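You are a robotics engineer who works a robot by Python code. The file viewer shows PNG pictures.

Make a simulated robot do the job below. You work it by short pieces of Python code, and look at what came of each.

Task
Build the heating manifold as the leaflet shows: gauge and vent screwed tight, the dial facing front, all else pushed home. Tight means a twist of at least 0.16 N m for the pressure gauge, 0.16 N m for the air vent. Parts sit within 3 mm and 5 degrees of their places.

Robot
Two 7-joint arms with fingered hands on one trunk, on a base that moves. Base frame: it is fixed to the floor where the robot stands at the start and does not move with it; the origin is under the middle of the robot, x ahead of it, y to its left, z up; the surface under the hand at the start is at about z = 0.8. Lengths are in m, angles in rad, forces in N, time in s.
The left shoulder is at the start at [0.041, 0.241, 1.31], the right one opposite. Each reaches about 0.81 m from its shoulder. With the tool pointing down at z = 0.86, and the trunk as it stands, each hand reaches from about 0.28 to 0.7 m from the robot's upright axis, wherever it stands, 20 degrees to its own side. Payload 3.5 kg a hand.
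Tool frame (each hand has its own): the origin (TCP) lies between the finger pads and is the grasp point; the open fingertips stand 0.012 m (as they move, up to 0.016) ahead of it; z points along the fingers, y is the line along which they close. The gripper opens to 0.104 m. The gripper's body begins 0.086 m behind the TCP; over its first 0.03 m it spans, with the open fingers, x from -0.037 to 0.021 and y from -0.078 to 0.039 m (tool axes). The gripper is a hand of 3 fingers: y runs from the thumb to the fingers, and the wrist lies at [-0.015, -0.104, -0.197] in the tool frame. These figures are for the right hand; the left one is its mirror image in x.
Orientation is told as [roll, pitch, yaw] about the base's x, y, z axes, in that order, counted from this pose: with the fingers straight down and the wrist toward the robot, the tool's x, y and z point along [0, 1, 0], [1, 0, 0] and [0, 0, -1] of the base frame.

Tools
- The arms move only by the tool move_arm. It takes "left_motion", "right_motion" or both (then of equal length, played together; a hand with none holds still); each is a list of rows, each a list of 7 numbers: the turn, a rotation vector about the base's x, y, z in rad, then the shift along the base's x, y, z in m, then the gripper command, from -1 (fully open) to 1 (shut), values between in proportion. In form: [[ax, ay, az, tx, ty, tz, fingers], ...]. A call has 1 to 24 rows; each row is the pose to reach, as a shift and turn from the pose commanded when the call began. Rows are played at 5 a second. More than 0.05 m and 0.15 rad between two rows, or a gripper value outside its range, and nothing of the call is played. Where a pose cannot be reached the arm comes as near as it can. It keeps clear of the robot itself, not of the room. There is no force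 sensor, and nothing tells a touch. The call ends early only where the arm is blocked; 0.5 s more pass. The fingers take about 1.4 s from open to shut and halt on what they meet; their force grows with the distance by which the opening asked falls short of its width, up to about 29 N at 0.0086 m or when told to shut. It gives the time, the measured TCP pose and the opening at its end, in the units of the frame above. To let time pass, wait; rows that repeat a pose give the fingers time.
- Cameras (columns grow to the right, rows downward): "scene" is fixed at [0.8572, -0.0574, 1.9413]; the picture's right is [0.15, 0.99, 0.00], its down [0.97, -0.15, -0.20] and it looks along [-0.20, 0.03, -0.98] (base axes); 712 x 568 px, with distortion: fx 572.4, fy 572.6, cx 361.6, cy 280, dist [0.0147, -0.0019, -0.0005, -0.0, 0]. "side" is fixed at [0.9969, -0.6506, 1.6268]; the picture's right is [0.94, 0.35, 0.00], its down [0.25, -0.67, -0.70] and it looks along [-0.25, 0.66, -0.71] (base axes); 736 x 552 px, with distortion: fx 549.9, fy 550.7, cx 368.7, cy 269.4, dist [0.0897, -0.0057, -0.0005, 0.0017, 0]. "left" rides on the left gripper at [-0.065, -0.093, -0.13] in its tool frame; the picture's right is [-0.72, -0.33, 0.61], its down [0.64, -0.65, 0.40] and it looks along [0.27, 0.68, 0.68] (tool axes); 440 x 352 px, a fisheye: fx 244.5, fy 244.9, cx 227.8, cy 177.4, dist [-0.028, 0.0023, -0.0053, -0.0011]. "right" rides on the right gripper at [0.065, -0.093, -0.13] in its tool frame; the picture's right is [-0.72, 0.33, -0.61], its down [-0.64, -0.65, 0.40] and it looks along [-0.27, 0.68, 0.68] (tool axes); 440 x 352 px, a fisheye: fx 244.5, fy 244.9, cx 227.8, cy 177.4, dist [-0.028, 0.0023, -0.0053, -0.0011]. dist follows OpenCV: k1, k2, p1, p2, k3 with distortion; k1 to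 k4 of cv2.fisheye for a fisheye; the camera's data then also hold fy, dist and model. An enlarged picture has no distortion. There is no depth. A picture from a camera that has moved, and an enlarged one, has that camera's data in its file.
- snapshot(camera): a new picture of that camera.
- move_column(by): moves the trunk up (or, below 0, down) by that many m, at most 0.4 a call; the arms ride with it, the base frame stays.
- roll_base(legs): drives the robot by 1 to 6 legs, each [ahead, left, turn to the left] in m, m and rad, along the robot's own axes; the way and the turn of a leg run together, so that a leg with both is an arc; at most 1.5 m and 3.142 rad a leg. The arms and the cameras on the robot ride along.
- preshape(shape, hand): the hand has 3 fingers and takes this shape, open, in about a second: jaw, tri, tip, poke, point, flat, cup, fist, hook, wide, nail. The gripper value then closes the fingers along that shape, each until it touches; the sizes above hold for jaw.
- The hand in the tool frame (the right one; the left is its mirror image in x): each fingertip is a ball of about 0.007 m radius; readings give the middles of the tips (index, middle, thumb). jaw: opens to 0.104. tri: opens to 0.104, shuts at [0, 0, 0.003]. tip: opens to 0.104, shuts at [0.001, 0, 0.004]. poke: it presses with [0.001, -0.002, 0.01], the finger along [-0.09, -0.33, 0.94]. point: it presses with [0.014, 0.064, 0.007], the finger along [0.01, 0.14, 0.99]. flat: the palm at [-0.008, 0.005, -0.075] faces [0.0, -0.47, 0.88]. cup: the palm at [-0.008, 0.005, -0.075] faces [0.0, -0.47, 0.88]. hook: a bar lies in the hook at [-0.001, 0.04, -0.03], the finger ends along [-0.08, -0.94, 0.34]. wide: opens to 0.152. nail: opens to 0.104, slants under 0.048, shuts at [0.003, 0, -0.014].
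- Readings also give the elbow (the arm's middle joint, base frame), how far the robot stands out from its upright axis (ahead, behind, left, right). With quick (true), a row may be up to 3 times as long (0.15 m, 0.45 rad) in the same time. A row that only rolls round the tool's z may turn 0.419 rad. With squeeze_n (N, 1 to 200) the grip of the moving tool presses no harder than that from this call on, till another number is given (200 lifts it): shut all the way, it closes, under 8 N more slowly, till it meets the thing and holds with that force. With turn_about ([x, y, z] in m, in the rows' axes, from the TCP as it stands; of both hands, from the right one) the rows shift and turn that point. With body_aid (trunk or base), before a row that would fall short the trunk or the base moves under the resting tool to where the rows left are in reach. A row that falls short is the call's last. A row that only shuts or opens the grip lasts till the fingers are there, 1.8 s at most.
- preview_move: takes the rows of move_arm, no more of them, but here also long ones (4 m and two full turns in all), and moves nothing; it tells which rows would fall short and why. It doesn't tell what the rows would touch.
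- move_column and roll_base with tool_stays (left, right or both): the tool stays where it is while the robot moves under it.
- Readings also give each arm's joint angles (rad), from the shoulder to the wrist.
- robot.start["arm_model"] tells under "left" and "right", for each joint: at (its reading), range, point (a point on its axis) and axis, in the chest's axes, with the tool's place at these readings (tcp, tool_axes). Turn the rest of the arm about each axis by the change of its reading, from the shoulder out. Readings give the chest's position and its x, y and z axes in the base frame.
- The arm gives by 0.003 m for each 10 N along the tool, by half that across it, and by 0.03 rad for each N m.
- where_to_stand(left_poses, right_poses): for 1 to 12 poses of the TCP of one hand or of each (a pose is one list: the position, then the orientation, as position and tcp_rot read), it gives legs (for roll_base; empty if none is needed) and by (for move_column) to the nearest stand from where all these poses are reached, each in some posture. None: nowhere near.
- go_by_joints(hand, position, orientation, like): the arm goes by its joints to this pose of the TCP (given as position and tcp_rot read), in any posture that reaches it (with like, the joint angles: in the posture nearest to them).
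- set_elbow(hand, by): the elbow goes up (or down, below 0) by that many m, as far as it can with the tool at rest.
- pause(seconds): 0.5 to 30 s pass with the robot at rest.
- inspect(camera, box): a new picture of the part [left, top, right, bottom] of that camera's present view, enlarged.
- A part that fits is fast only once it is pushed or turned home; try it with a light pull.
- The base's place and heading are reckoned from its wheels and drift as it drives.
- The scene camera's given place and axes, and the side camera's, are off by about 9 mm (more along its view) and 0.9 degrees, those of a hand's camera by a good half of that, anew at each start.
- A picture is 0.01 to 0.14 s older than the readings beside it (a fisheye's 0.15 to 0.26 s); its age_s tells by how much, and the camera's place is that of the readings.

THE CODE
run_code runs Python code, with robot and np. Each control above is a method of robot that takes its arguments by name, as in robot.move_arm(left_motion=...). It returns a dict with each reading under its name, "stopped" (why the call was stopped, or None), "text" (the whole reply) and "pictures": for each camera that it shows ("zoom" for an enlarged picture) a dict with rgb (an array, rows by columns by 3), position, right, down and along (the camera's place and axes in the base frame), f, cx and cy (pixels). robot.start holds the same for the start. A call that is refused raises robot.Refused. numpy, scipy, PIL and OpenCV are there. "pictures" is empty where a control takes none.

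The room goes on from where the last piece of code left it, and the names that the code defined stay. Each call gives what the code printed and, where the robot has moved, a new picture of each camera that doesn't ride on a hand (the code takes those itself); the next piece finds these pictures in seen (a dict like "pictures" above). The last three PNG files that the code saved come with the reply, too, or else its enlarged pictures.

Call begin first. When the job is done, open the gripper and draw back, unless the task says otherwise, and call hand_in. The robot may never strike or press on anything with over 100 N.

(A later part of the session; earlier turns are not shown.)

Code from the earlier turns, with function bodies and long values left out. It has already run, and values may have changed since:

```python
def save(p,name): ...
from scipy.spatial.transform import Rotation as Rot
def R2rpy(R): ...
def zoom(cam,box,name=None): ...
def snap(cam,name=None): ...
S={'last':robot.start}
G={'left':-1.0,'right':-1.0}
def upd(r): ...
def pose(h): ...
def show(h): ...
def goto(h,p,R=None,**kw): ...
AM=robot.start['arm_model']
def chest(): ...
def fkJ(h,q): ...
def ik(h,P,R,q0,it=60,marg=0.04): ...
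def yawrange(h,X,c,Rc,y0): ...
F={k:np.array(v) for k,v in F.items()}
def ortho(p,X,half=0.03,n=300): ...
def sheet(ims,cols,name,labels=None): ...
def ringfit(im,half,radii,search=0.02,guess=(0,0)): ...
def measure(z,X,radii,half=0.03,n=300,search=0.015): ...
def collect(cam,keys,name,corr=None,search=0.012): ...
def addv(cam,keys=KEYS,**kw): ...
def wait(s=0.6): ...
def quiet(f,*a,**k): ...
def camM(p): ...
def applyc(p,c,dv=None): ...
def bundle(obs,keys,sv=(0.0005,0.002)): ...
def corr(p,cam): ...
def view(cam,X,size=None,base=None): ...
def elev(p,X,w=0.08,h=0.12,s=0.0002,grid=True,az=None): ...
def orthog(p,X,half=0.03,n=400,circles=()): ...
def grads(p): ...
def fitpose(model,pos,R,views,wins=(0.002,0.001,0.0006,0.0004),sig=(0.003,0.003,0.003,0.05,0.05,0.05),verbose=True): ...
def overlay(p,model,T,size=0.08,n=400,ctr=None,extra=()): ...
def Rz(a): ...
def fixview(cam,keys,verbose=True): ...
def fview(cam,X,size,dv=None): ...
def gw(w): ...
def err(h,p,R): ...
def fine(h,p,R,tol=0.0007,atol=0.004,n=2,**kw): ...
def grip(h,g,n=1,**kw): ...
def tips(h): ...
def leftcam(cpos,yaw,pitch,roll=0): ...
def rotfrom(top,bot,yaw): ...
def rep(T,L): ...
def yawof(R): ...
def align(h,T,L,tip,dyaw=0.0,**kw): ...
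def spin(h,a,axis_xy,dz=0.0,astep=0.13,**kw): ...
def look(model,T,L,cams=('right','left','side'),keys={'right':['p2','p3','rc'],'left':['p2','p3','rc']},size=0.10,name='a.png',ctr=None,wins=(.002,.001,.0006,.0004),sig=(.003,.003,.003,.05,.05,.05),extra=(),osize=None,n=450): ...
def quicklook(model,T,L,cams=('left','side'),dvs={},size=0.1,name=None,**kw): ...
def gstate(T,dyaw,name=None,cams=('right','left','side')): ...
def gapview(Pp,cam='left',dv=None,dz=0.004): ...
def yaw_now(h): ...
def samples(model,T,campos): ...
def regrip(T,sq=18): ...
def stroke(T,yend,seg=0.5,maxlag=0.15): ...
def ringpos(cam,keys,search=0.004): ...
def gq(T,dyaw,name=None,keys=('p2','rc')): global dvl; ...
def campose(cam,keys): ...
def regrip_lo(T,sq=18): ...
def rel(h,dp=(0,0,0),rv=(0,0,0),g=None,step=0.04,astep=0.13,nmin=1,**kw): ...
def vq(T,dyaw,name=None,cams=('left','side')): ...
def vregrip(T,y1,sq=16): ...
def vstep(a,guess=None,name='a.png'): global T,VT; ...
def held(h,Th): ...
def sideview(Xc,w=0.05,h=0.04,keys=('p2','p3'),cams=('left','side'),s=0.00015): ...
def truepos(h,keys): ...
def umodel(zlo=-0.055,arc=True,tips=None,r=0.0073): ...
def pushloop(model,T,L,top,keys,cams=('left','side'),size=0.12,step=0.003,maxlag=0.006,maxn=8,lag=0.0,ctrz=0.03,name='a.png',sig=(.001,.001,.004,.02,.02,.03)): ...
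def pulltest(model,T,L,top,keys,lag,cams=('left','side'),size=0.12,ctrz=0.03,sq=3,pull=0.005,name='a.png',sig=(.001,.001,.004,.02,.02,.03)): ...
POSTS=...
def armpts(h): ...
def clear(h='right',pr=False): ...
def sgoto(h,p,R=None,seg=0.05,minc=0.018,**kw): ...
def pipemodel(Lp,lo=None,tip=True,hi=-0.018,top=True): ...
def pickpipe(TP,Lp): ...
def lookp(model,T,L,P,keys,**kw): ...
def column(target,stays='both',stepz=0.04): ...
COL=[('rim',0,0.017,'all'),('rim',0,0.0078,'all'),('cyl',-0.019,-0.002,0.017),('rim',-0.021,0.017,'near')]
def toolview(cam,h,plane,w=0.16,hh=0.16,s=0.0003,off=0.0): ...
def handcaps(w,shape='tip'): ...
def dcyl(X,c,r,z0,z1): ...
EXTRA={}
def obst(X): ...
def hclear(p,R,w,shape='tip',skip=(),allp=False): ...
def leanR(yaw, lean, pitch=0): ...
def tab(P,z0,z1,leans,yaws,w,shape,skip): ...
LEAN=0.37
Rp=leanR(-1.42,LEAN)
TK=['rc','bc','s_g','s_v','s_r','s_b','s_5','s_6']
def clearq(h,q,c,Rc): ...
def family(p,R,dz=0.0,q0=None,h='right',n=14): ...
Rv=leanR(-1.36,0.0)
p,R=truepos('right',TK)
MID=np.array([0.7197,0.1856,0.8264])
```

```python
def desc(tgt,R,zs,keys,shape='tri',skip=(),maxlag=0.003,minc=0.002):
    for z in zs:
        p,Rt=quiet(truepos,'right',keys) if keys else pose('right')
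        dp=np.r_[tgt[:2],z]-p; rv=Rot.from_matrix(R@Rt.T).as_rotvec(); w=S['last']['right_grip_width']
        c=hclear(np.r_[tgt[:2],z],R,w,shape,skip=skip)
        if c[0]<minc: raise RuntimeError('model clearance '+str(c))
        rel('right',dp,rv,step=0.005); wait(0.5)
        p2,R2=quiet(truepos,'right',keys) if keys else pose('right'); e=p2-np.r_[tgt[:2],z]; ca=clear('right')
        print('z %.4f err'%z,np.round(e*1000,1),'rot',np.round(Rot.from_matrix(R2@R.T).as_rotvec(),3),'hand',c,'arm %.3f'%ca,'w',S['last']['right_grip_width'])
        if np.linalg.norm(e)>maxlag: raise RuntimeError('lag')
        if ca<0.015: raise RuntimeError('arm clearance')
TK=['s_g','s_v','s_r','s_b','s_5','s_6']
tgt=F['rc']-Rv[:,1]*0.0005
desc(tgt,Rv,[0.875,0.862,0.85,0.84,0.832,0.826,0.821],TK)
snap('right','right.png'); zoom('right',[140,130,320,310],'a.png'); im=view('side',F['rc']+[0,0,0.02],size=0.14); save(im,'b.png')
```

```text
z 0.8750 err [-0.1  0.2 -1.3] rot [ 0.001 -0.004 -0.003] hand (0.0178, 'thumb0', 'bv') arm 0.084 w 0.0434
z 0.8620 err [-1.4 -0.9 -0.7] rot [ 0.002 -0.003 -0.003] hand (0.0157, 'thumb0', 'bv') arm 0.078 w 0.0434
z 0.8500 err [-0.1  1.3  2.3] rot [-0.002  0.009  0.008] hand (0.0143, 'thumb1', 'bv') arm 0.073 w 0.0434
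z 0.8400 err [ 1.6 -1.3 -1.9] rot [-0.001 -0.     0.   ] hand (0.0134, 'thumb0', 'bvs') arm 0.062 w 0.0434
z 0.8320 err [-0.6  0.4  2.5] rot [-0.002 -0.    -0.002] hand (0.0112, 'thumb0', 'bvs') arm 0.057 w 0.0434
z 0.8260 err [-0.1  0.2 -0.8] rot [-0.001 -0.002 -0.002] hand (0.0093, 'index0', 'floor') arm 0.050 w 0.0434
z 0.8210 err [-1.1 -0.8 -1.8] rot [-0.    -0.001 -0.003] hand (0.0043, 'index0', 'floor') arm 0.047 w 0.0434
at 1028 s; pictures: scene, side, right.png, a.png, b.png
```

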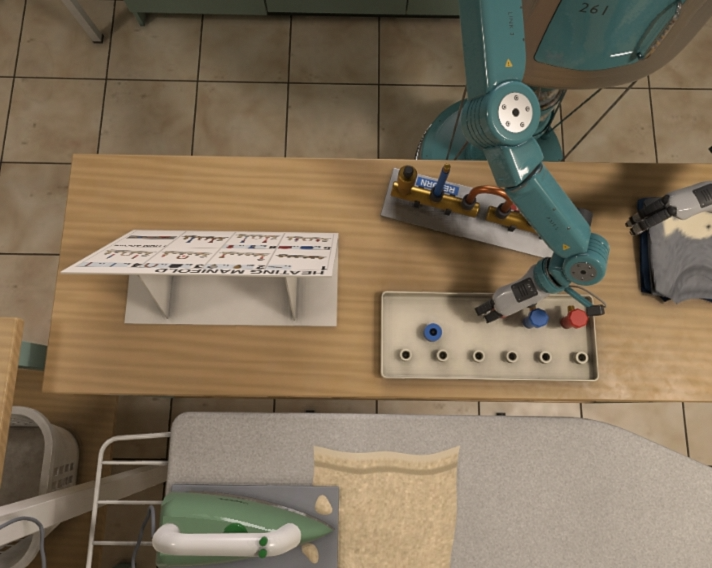

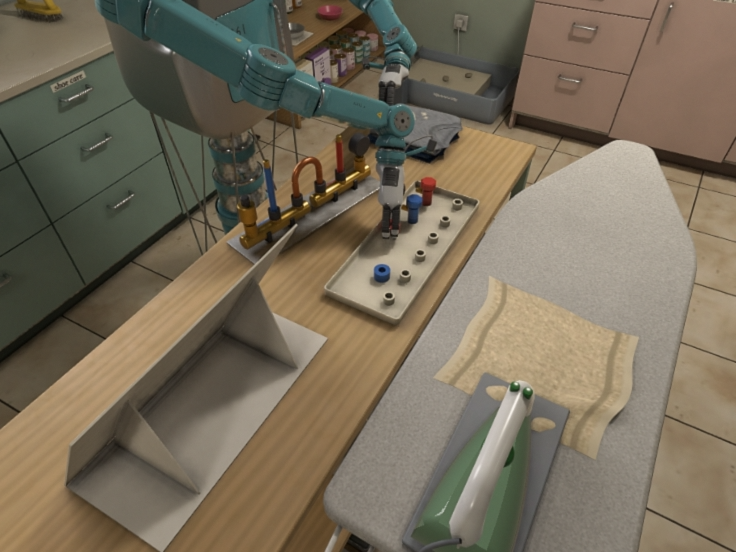

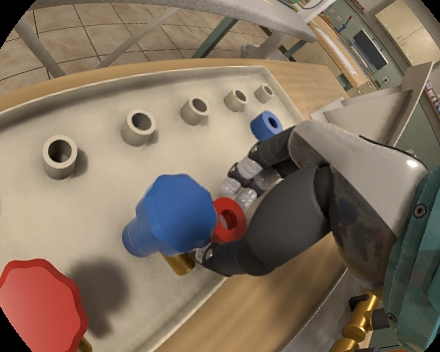

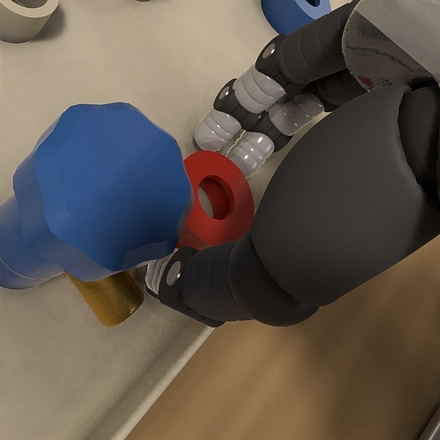

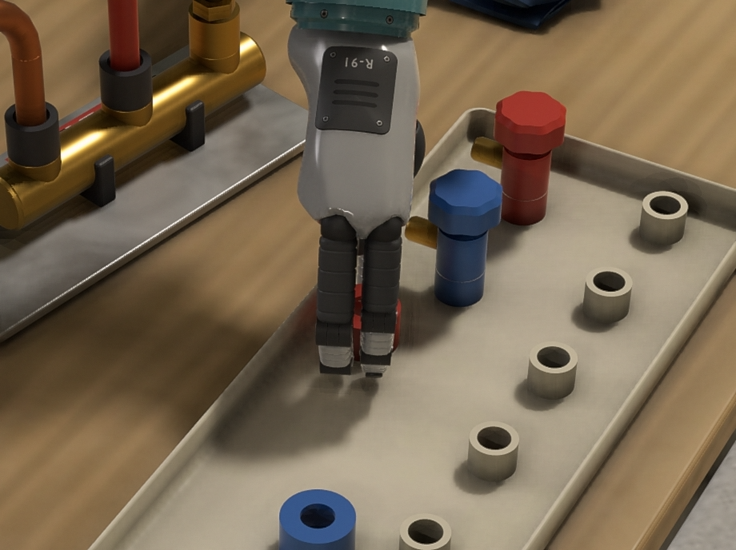

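```python
ringpos('right',TK+['bc'])
p,R=quiet(truepos,'right',TK+['bc']); print(p,pose('right')[0])
grip('right',1.0,2,squeeze_n=5); wait(0.5); tips('right')
grip('right',1.0,2,squeeze_n=9); wait(0.5); tips('right')
rel('right',[0,0,0.012],step=0.004); wait(0.5); tips('right')
d=MID-F['rc']
rel('right',[d[0],d[1],0],step=0.012); wait(0.6); show('right'); clear('right',True)
T=look(COL,(MID+[0,0,0.012],np.eye(3)),-0.021,cams=('right','side'),keys={'right':TK+['bc']},size=0.07,sig=(.003,.003,.003,.05,.05,.001))
```

```text
right s_g [ 1.3001 -1.5239] 1.0
right s_v [ 1.2602 -1.0726] 0.91
right s_r [ 0.9534 -0.9095] 0.97
right s_b [ 0.8449 -0.6914] 1.0
right s_5 [ 0.725  -0.4947] 1.0
right bc [ 1.0588 -1.3105] 0.9
[0.7041 0.2532 0.8191] [0.7049 0.2525 0.8194]
tips [[0.0094, 0.0206, 0.0042], [-0.009, 0.02, 0.0037], [0.0005, -0.0222, 0.0032]] w 0.028
tips [[0.0073, 0.0198, 0.0042], [-0.009, 0.02, 0.0037], [0.0005, -0.0222, 0.0032]] w 0.0271
tips [[0.0073, 0.0198, 0.0042], [-0.009, 0.02, 0.0037], [0.0005, -0.0222, 0.0032]] w 0.0271
right t 1035.0 pos [0.7197, 0.1849, 0.8317] rot [0.001, -0.001, -1.361] w 0.0271 j [1.377, 0.12, -1.887, 0.803, 0.99, -1.412, 2.119] stop None
clearance 0.075 fore-U elbow [0.4564 0.1726 1.1488] wrist [0.6835 0.2834 1.0282]
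right fix ['s_g', 's_v', 's_r', 's_b'] [-1.0672  0.146   0.1514  0.5139  0.8005 -0.7903] res 0.07616267621148114
inliers ['173/241', '67/241'] dx [ 0.0008 -0.0009  0.0001 -0.0003  0.0074  0.    ]
org [0.7205 0.1847 0.8385] tip [0.7203 0.1846 0.8175] axis [0.0074 0.0003 1.    ] yaw -0.0
at 1035 s; pictures: scene, side, a.png
```

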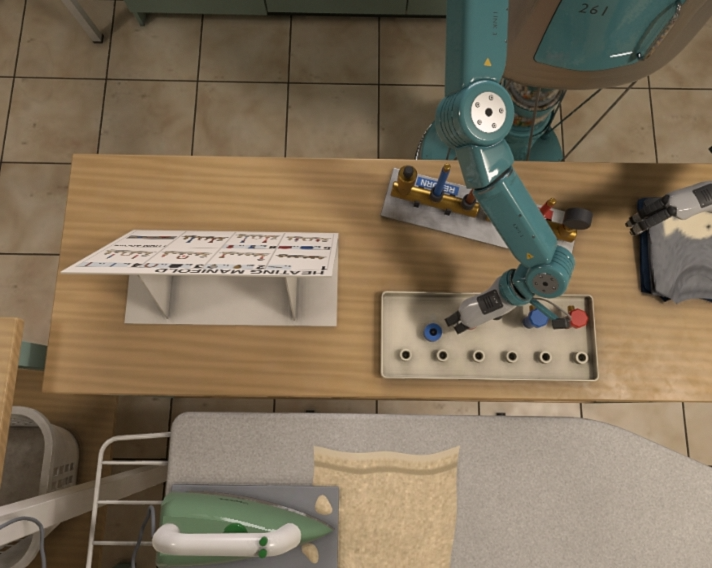

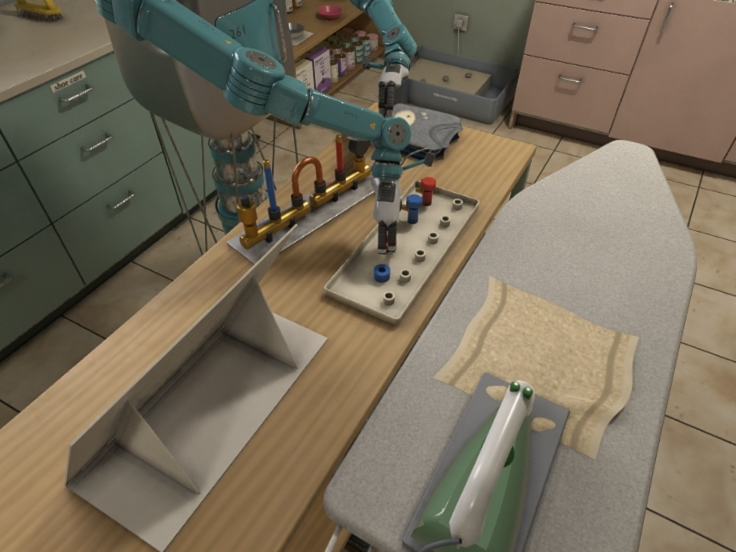

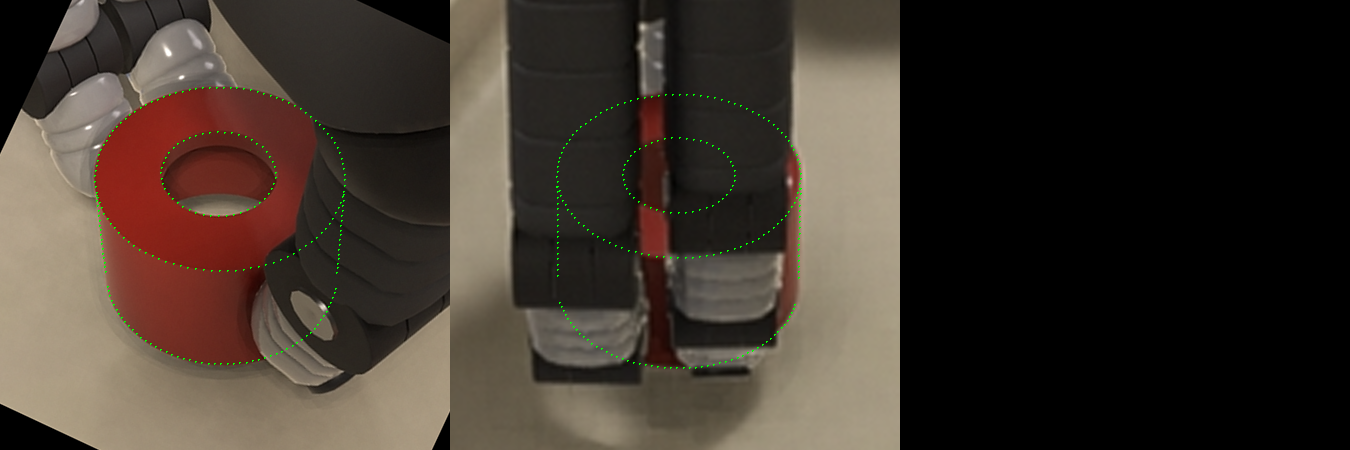

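```python
rel('right',[0,0,-0.0118],step=0.003); wait(0.5)
grip('right',gw(0.038),2); wait(0.5); tips('right')
rel('right',[0,0,0.05],step=0.015); wait(0.5)
F['rc']=np.array([0.7203,0.1846,0.8264])
Rl=leanR(-0.3,LEAN)
sgoto('right',[0.7203,0.1846,0.90],Rl,seg=0.02); wait(0.6); show('right'); clear('right',True)
a=ringpos('side',['rc']+TK,search=0.005); b=ringpos('right',['rc']+TK,search=0.005); ringpos('scene',['rc','bc'],search=0.005)
family(F['rc']+[0,0,-0.005],Rl)
snap('right','right.png')
```

```text
tips [[0.0094, 0.0253, 0.0033], [-0.0091, 0.0259, 0.0037], [-0.0001, -0.0267, 0.0031]] w 0.0373
min clearance 0.083
right t 1045.0 pos [0.72, 0.183, 0.9019] rot [0.375, 0.004, -0.297] w 0.0373 j [1.562, 0.742, -1.976, 1.504, 0.846, -0.518, 1.553] stop None
clearance 0.085 fore-blue elbow [0.3795 0.0082 1.209 ] wrist [0.5948 0.1313 1.0792]
side rc [0.5196 1.0565] 0.9
side s_g [0.0196 0.0183] 0.99
side s_v [ 0.0533 -0.0192] 0.99
side s_r [-0.0275  0.0464] 0.91
side s_b [-0.0002  0.0236] 0.92
side s_5 [-0.0093  0.0997] 0.97
side s_6 [0.0563 0.1447] 0.98
right rc [0.1615 0.7392] 0.53
right s_r [-0.457  -0.3868] 1.0
right s_b [-0.5911 -0.5076] 1.0
right s_5 [-0.7058 -0.7767] 1.0
right s_6 [-0.9015 -0.9508] 1.0
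scene rc [1.4414 1.0922] 0.2
scene bc [ 0.068  -0.0502] 0.97
 dz 0.00 near: 0.037 fore-blue e [0.388 0.032 1.159] q [ 1.37  0.64 -1.95  1.3   0.67 -0.41  1.66] | best 0.049 fore-blue e [0.43  0.068 1.216] q [ 1.65  0.45 -2.53  1.3   0.17 -0.26  2.61]
at 1045 s; pictures: scene, side, right.png
```

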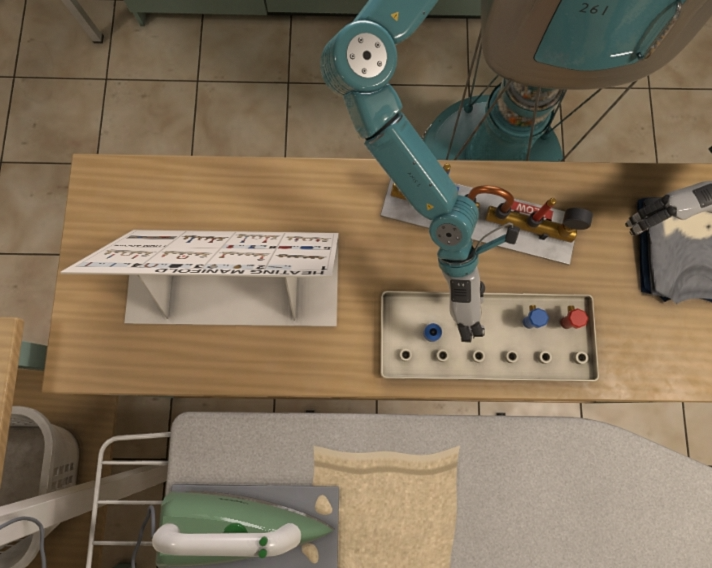

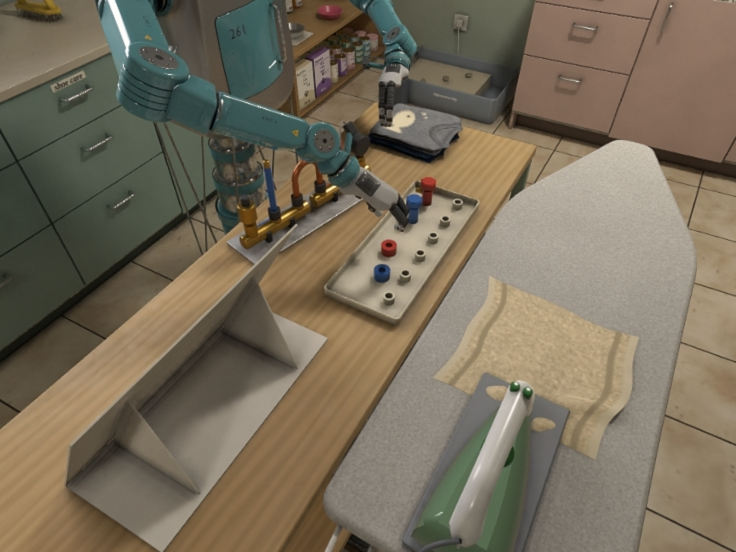

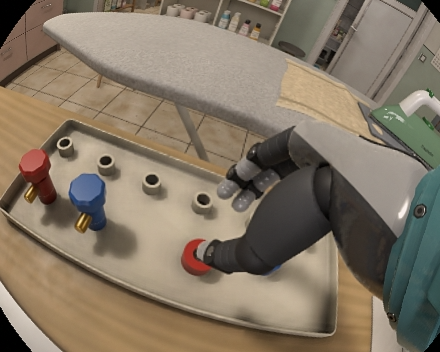

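```python
F['rc']=a['rc'][0].copy(); EXTRA['bc']=(F['bc'],0.017,0.8,0.8265)
def down(dz,n,shape='tri',skip=(),maxlag=0.0035,minc=0.001):
    p0,_=pose('right')
    for i in range(n):
        p,R=pose('right'); c=hclear(p+[0,0,-dz/n],R,S['last']['right_grip_width'],shape,skip=skip)
        if c[0]<minc: raise RuntimeError('model clearance '+str(c))
        rel('right',[0,0,-dz/n],step=0.004); p,R=pose('right'); e=p-(p0+[0,0,-dz*(i+1)/n]); ca=clear('right')
        print(np.round(p,4),'err',np.round(e*1000,1),c,'arm %.3f'%ca)
        if np.linalg.norm(e)>maxlag: raise RuntimeError('lag')
        if ca<0.015: raise RuntimeError('arm clearance')
tg=np.r_[F['rc'][:2],0.818]-Rl[:,2]*0.004
goto('right',tg+[0,0,0.05],Rl,step=0.01); wait(0.5); clear('right',True)
down(0.028,3); wait(0.5)
o=ringpos('right',['rc']+TK); p,R=truepos('right',['rc']+TK); print('true-target',p-tg,'read-target',pose('right')[0]-tg,Rot.from_matrix(R@Rl.T).as_rotvec())
snap('right','right.png')
```

```text
clearance 0.066 fore-blue elbow [0.3852 0.0171 1.1925] wrist [0.5953 0.1352 1.0502]
[0.7201 0.1858 0.8609] err [ 0.7 -0.3 -1.5] (0.0392, 'thumb0', 'wall') arm 0.059
[0.7216 0.1854 0.8518] err [ 2.2 -0.7 -1.2] (0.0314, 'thumb0', 'wall') arm 0.054
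[0.7207 0.1851 0.8433] err [ 1.3 -1.  -0.4] (0.0232, 'mid0', 'floor') arm 0.048
right rc [0.504  0.5517] 0.74
right s_g [3.1798 1.8728] 0.28
right s_r [0.5571 0.4017] 0.92
right s_b [0.5757 0.3482] 1.0
right s_5 [0.6707 0.2981] 1.0
right s_6 [0.6147 0.2336] 1.0
right fix ['rc', 's_r', 's_b', 's_5', 's_6'] [-0.5404 -0.5134  0.2724  0.0536  0.8049  0.7103] res 0.06703039107654594
true-target [-0.0005  0.0006  0.0216] read-target [0.0001 0.001  0.0214] [-0.0035  0.0029  0.0057]
at 1050 s; pictures: scene, side, right.png
```

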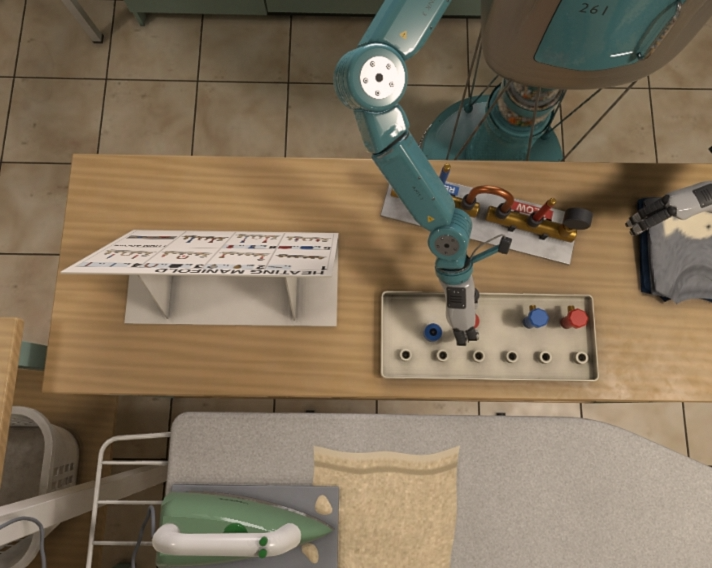

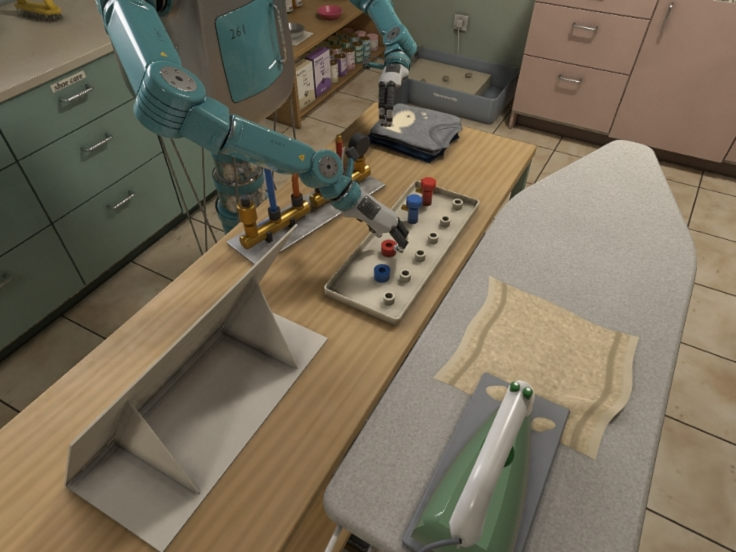

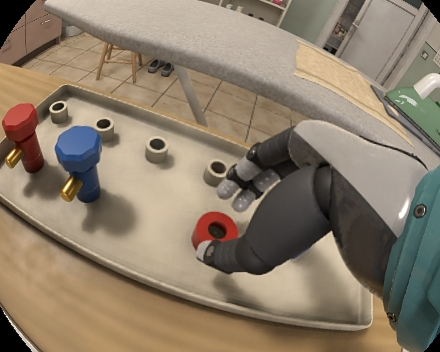

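```python
rel('right',[0.0003,-0.0005,-0.006],step=0.004)
down(0.0154,3,minc=0.0); wait(0.5)
grip('right',1.0,2,squeeze_n=5); wait(0.5); tips('right')
grip('right',1.0,2,squeeze_n=12); wait(0.5); tips('right')
rel('right',[0,0,0.015],step=0.004); wait(0.6); tips('right')
T=look(COL,(F['rc']+[0,0,0.015],np.eye(3)),-0.021,cams=('right','side','scene'),keys={'right':TK},size=0.07,sig=(.003,.003,.003,.1,.1,.001))
p,R=quiet(truepos,'right',TK); Th=(R.T@(T[0]-p),R.T@T[1]); print('in hand',Th[0],Th[1][:,2])
```

```text
[0.7199 0.1844 0.8303] err [-1.4 -0.6 -1.3] (0.0123, 'mid0', 'floor') arm 0.043
[0.7209 0.1839 0.8257] err [-0.4 -1.1 -0.7] (0.0059, 'mid0', 'floor') arm 0.039
[0.7204 0.1843 0.8208] err [-0.9 -0.7 -0.5] (0.0013, 'mid0', 'floor') arm 0.036
tips [[0.0075, 0.0215, 0.0038], [-0.0085, 0.0218, 0.0038], [0.0011, -0.022, 0.002]] w 0.0311
tips [[0.0092, 0.0196, 0.0043], [-0.0098, 0.0215, 0.0031], [-0.0003, -0.0204, 0.0029]] w 0.0289
tips [[0.0092, 0.0196, 0.0043], [-0.0098, 0.0215, 0.0031], [-0.0003, -0.0204, 0.0029]] w 0.0289
right fix ['s_r', 's_b', 's_5', 's_6'] [-0.1165 -0.8293  0.6238 -1.7698 -0.3384 -0.5067] res 0.05495006056175961
inliers ['165/241', '117/241', '67/241'] dx [ 0.0001 -0.0005  0.0002  0.0347 -0.0106 -0.    ]
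org [0.7209 0.1852 0.8416] tip [0.7212 0.1859 0.8207] axis [-0.0106 -0.0347  0.9993] yaw -0.0002
in hand [ 0.0035  0.0011 -0.0038] [ 0.3222 -0.0002 -0.9467]
at 1058 s; pictures: scene, side, a.png
```

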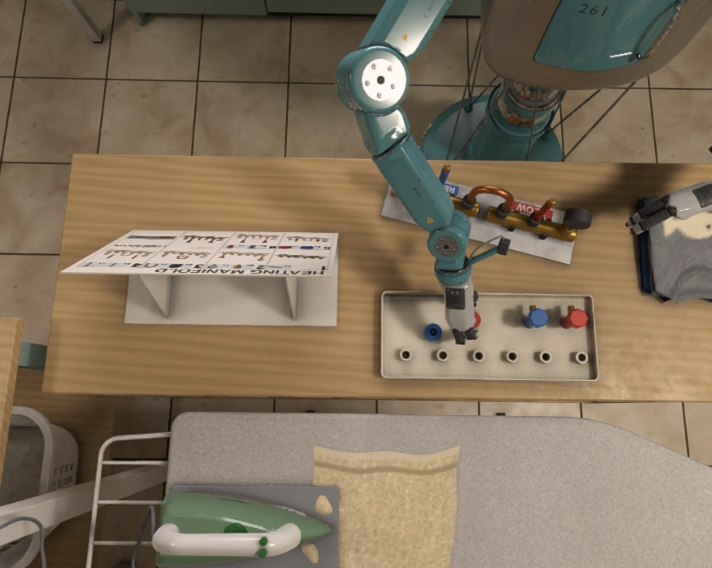

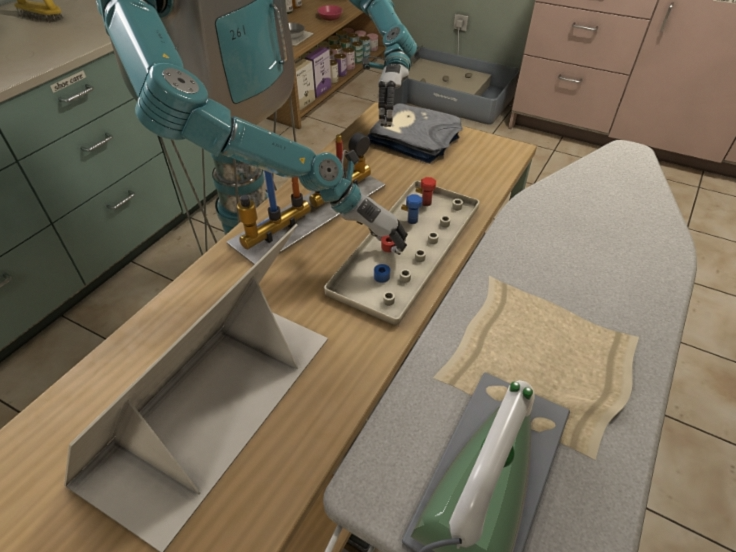

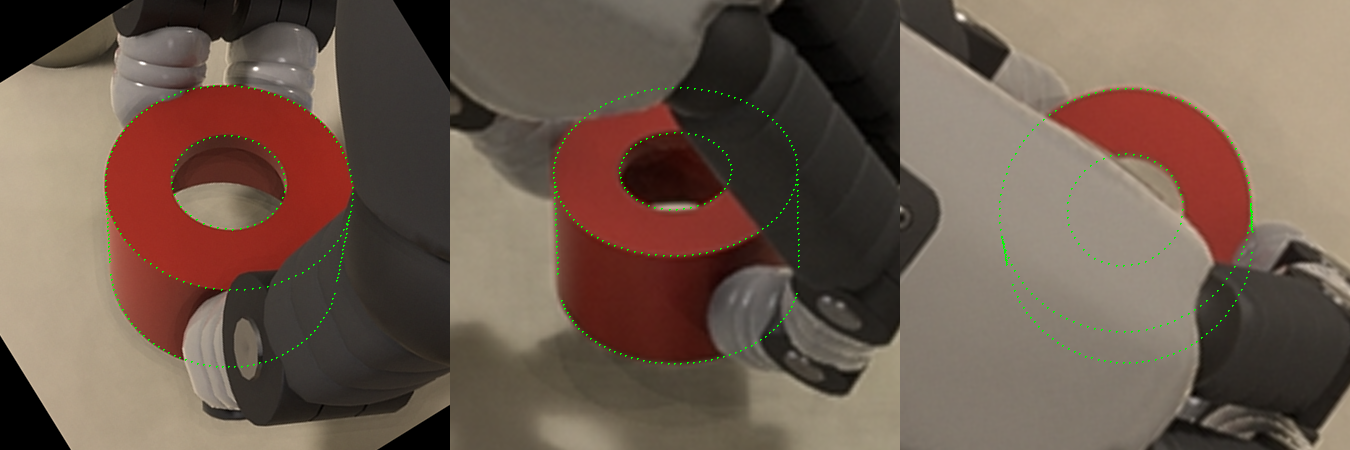

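```python
grip('right',1.0,2,squeeze_n=8)
def pathok(p1,R1,shape='tri',n=20,skip=()):
    p0,R0=pose('right'); rv=Rot.from_matrix(R1@R0.T).as_rotvec(); w=S['last']['right_grip_width']
    return min(hclear(p0+(np.array(p1)-p0)*t,Rot.from_rotvec(rv*t).as_matrix()@R0,w,shape,skip=skip) for t in np.linspace(0,1,n))
EXTRA.pop('rc',None)
Rl=leanR(-0.3,0.35)
sgoto('right',[0.715,0.20,1.02],Rl,seg=0.04)
column(1.31)
tg=np.r_[F['p2'][:2],1.005]-Rl@Th[0]
print(pathok(tg+[0,0,0.015],Rl))
sgoto('right',tg+[0,0,0.015],Rl,seg=0.04); sgoto('right',tg,Rl); wait(0.6); show('right'); clear('right',True)
PT={'red':(np.array([0.5435,0.3405,0.9662]),np.eye(3)),'blue':(np.array([0.465,0.1563,0.9967]),np.eye(3))}
PM=pipemodel(0.1,lo=-0.06,tip=False)
def relview(cam,ctr,size,ref,Tref,pr=True):
    v=view(cam,ctr,size=size)
    if v is None: return None
    if cam in('left','right'):
        T2=fitpose(ref,Tref[0],Tref[1],[v],sig=(.001,.001,.001,1e-4,1e-4,1e-4),verbose=False); d=T2[0]-Tref[0]
        if pr: print(cam,'shift',np.round(d*1000,2))
        v=dict(v); v['position']=np.array(v['position'])-d
    return v
def lookr(model,T,L,ref,Tref,cams=('right','left','side','scene'),size=0.09,ctr=None,sig=(.002,.002,.002,.03,.03,.001),name='a.png',wins=(.002,.001,.0006,.0004),n=450):
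    ctr=(T[0]+Tref[0])/2+[0,0,-0.015] if ctr is None else np.array(ctr)
    vs=[v for v in [relview(c,ctr,size,ref,Tref) for c in cams] if v is not None]
    T=fitpose(model,T[0],T[1],vs,sig=sig,wins=wins); rep(T,L); print('offset from pipe axis mm',np.round((T[0]-Tref[0])*1000,2))
    sheet([overlay(p,model,T,size=size*0.95,n=n,ctr=ctr,extra=[(ref,Tref)]) for p in vs],2 if len(vs)==4 else len(vs),name); S['vs']=vs
    return T
T=lookr(COL,held('right',Th),-0.021,PM,PT['red'],size=0.11)
snap('right','right.png')
```

```text
min clearance 0.066
chest [0.1784, 0.4689, 1.3088]
clearance 0.167 hand-U elbow [0.374  0.013  1.3078] wrist [0.5916 0.1518 1.1994]
(0.0378, 'mid0', 'red')
min clearance 0.120
min clearance 0.105
right t 1072.0 pos [0.5417, 0.3403, 0.9992] rot [0.352, 0.006, -0.303] w 0.0277 j [1.51, 0.661, -1.962, 2.278, 0.429, -1.253, 2.19] stop None
clearance 0.106 hand-red elbow [0.3834 0.0289 1.2677] wrist [0.4192 0.2923 1.1799]
right shift [-0.49  0.93  0.28]
left shift [-1.82  3.33  0.12]
inliers ['20/241', '135/241', '20/241', '10/241'] dx [ 0.0005 -0.0004  0.001  -0.1029 -0.0194  0.    ]
org [0.5439 0.3415 1.005 ] tip [0.5444 0.3399 0.9841] axis [-0.021   0.0783  0.9967] yaw -0.0064
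offset from pipe axis mm [ 0.43  1.01 38.82]
at 1072 s; pictures: scene, side, a.png, right.png
```

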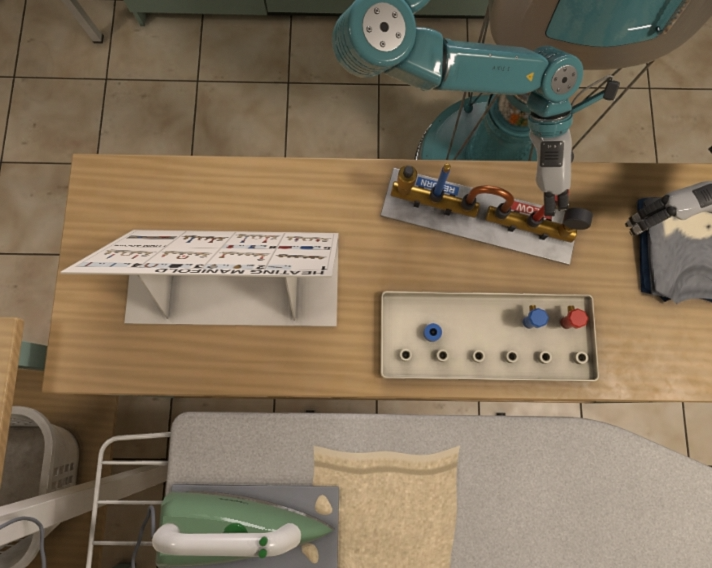

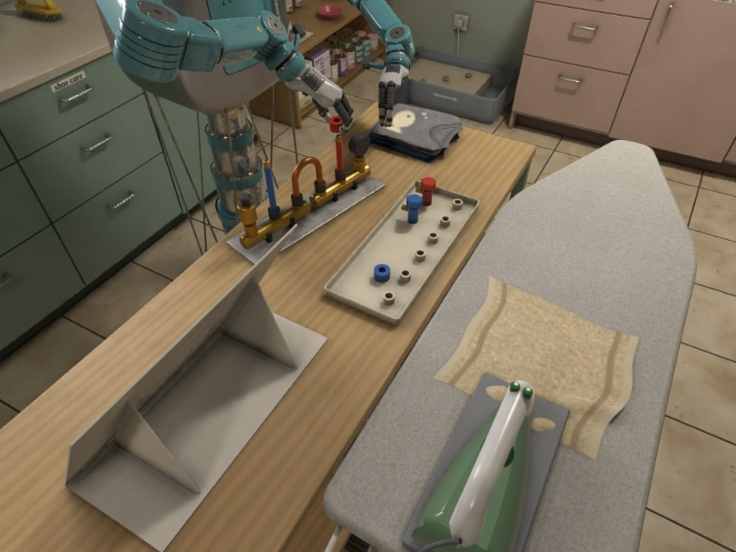

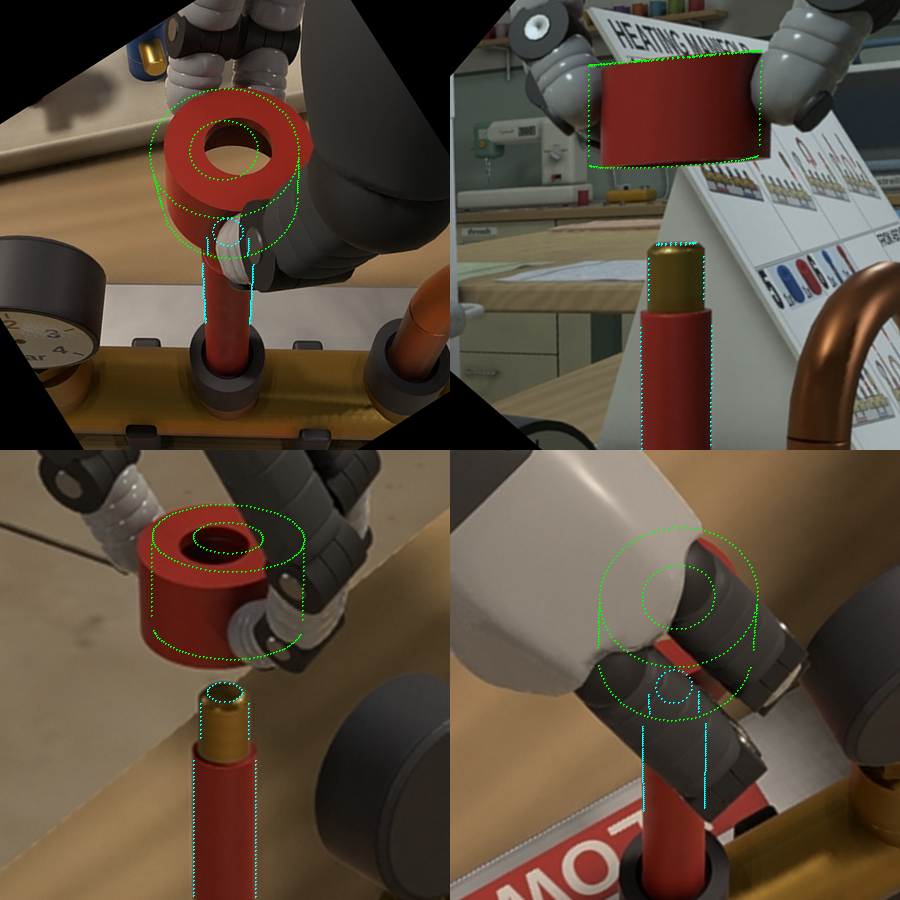

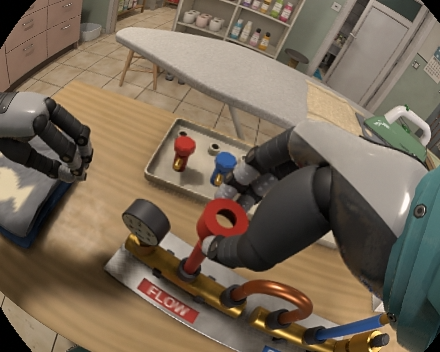

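```python
def relview(cam,ctr,size,ref,Tref,pr=True):
    v=view(cam,ctr,size=size)
    if v is None: return None
    if cam in('left','right') and ref is not None:
        T2=fitpose(ref,Tref[0],Tref[1],[v],sig=(.001,.001,.001,1e-4,1e-4,1e-4),verbose=False); d=T2[0]-Tref[0]
        u=Tref[0]-v['position']; u/=np.linalg.norm(u); d=d-u*(d@u)
        if pr: print(cam,'shift',np.round(d*1000,2))
        v=dict(v); v['position']=np.array(v['position'])-d
    return v
T0=held('right',Th); print(T0[0],T0[1][:,2])
v=view('right',T0[0],size=0.08)
T1=fitpose(COL,T0[0],T0[1],[v],wins=(.004,.003,.002,.001,.0006,.0004),sig=(.003,.003,.003,.1,.1,.001)); rep(T1,-0.021)
p,R=pose('right'); print('in hand',R.T@(T1[0]-p),(R.T@T1[1])[:,2])
save(dict(rgb=overlay(v,COL,T1,size=0.07,n=500)),'b.png')
T=lookr(COL,T1,-0.021,PM,PT['red'],cams=('right','left','side'),size=0.11,wins=(.003,.002,.001,.0006,.0004),sig=(.003,.003,.003,.1,.1,.001))
```

```text
[0.5434 0.3419 1.004 ] [-0.0016 -0.0245  0.9997]
inliers ['163/241'] dx [-0.0008 -0.0028  0.002   0.0082 -0.0057 -0.    ]
org [0.5425 0.3391 1.006 ] tip [0.5427 0.3397 0.985 ] axis [-0.0073 -0.0328  0.9994] yaw -0.0076
in hand [ 0.0015  0.0011 -0.0067] [ 0.3132 -0.0032 -0.9497]
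right shift [ 1.52 -0.02  0.75]
left shift [-1.26 -0.19 -0.2 ]
inliers ['165/241', '73/241', '160/241'] dx [-0.0007 -0.0003 -0.002   0.0085 -0.0029  0.    ]
org [0.5418 0.3387 1.004 ] tip [0.542  0.3396 0.983 ] axis [-0.0102 -0.0412  0.9991] yaw -0.0077
offset from pipe axis mm [-1.69 -1.77 37.77]
at 1072 s; pictures: b.png, a.png
```

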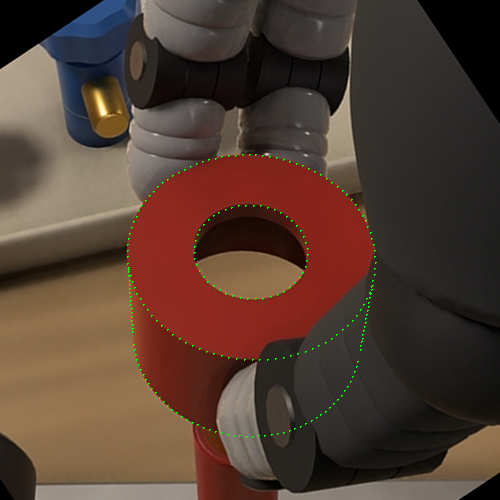

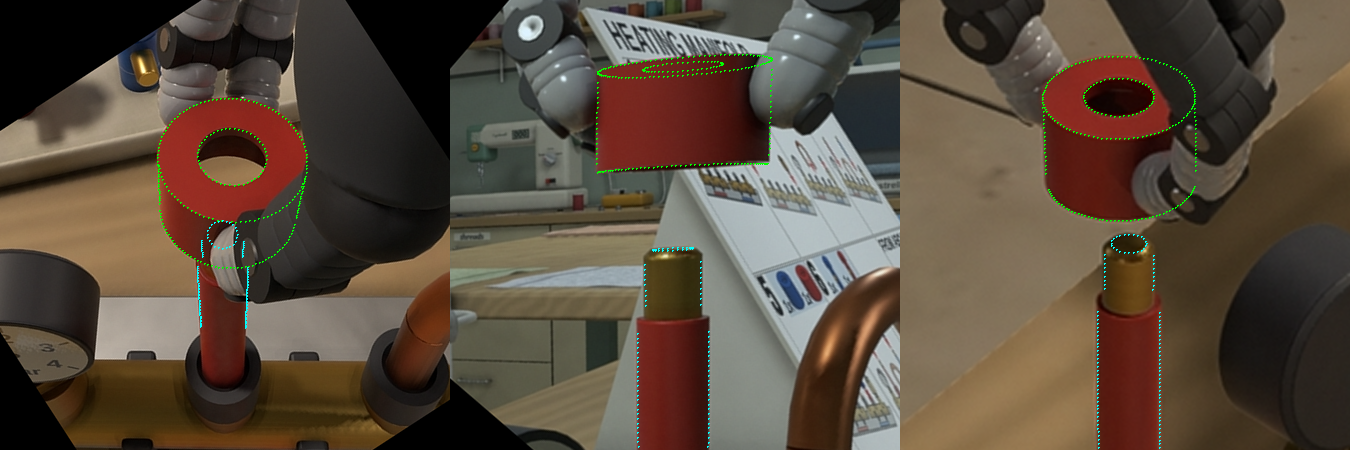

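```python
def colmove(T,top,axis=(0,0,1),h='right',**kw):
    p0,_=pose(h); axis=np.array(axis,float); axis/=np.linalg.norm(axis); ax=np.cross(T[1][:,2],axis); dR=Rot.from_rotvec(ax).as_matrix()
    dp=np.array(top)+dR@(p0-T[0])-p0; rel(h,dp,ax,**{**dict(step=0.004),**kw}); wait(0.5)
    return (np.array(top,float),dR@T[1])
AXD=np.array([-0.295*0.02,-0.955*0.02,1])
P=PT['red'][0]
T=colmove(T,P+[0,0,0.026],AXD)
T=lookr(COL,T,-0.021,PM,PT['red'],cams=('right','left','side'),size=0.10,wins=(.003,.002,.001,.0006,.0004),sig=(.003,.003,.003,.05,.05,.001),name='b.png')
T=colmove(T,P+[0,0,0.010],AXD)
PM2=[('cyl',-0.06,-0.02,0.0072)]
T=lookr(COL,T,-0.021,PM2,PT['red'],cams=('right','left','side'),size=0.09,wins=(.003,.002,.001,.0006,.0004),sig=(.003,.003,.003,.05,.05,.001)); show('right')
```

```text
right shift [-1.69  1.27 -1.21]
left shift [-1.11 -0.17 -0.1 ]
inliers ['30/241', '176/241', '87/241'] dx [ 0.0008 -0.0011  0.0015 -0.0476 -0.0033 -0.    ]
org [0.5443 0.3394 0.9937] tip [0.5445 0.3388 0.9727] axis [-0.0092  0.0285  0.9996] yaw -0.0072
offset from pipe axis mm [ 0.8  -1.11 27.51]
right shift [10.35 -3.18  6.73]
left shift [-1.15 -0.17 -0.27]
inliers ['50/241', '189/241', '77/241'] dx [ 0.0001 -0.0007 -0.0005  0.0102  0.0098  0.    ]
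org [0.5436 0.3398 0.9757] tip [0.5436 0.3404 0.9547] axis [ 0.0039 -0.0292  0.9996] yaw -0.0072
offset from pipe axis mm [ 0.14 -0.73  9.46]
right t 1075.5 pos [0.5438, 0.3421, 0.9688] rot [0.378, 0.017, -0.302] w 0.0277 j [1.426, 0.656, -1.976, 2.217, 0.344, -1.197, 2.208] stop None
at 1076 s; pictures: scene, side, b.png, a.png
```

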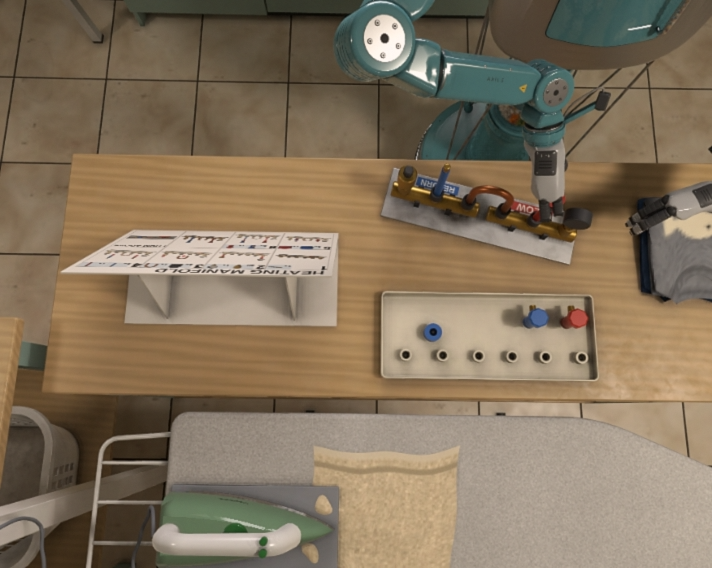

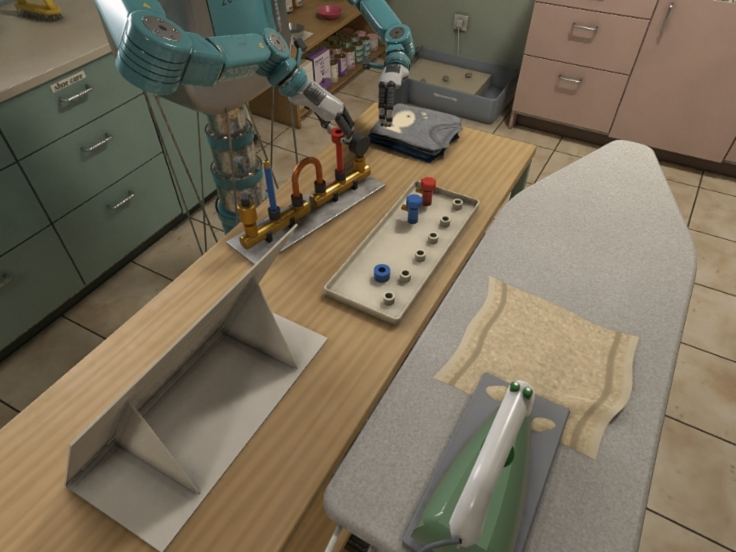

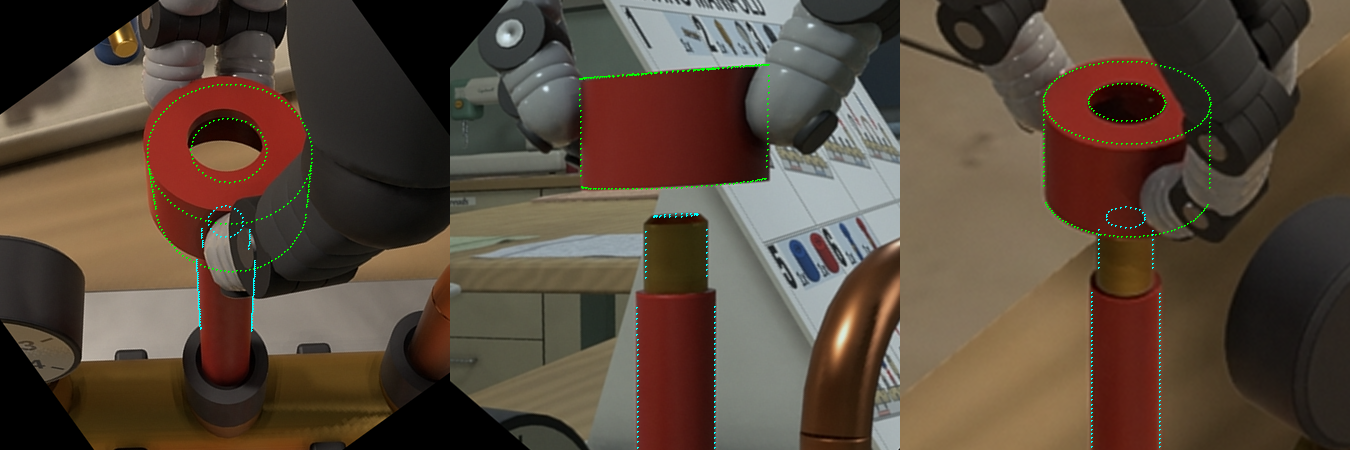

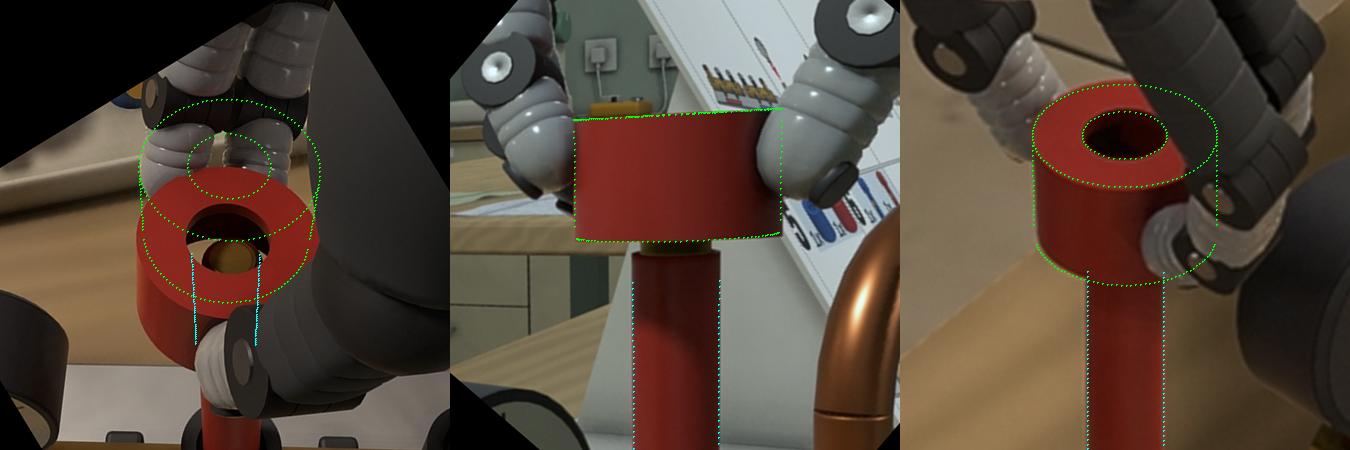

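```python
Thc=[np.array([0.0015,0.0011,-0.0067]),Rot.from_rotvec([0,0,0]).as_matrix()]
p,R=pose('right'); zc=np.array([0.3132,-0.0032,-0.9497]); xc=np.cross([0,1,0],zc); xc/=np.linalg.norm(xc); Thc[1]=np.c_[xc,np.cross(zc,xc),zc]
def colpose(T,ref,Tref,cams=('left','side'),size=0.09,name='a.png',ctr=None,tiltsig=0.004,n=450):
    p,R=pose('right'); T0=held('right',Thc); v=view('right',T0[0],size=0.09)
    T1=fitpose(COL,T0[0],T0[1],[v],wins=(.003,.002,.001,.0006,.0004),sig=(.002,.002,.002,.05,.05,.001),verbose=False)
    Thc[0]=R.T@(T1[0]-p); Thc[1]=R.T@T1[1]; print('in hand',np.round(Thc[0],4),np.round(Thc[1][:,2],3),'| right-cam top',T1[0],'axis',T1[1][:,2])
    ctr=T[0]+[0,0,-0.015] if ctr is None else ctr
    vs=[x for x in [relview(c,ctr,size,ref,Tref) for c in cams] if x is not None]
    T2=fitpose(COL,T[0],T1[1],vs,sig=(.002,.002,.002,tiltsig,tiltsig,.001),wins=(.003,.002,.001,.0006,.0004))
    print('top',T2[0],'axis',T2[1][:,2],'offset mm',np.round((T2[0]-Tref[0])*1000,2),'tcp',S['last']['right_position'],S['last']['right_tcp_rot'],'w',S['last']['right_grip_width'])
    sheet([overlay(v,COL,T1,size=0.08,n=n)]+[overlay(x,COL,T2,size=size*0.95,n=n,ctr=ctr,extra=[(ref,Tref)]) for x in vs],3,name)
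    return T2
T=colpose(T,PM2,PT['red'])
```

```text
in hand [ 0.0019 -0.0008 -0.007 ] [ 0.307  0.008 -0.952] | right-cam top [0.543  0.3415 0.976 ] axis [ 0.0046 -0.0707  0.9975]
left shift [-1.15 -0.17 -0.24]
inliers ['188/241', '83/241'] dx [-0.      0.0002  0.0001 -0.0397 -0.0014 -0.    ]
top [0.5436 0.34   0.9757] axis [ 0.0032 -0.0311  0.9995] offset mm [ 0.13 -0.49  9.54] tcp [0.5438, 0.3421, 0.9688] [0.378, 0.017, -0.302] w 0.0277
at 1076 s; pictures: a.png
```

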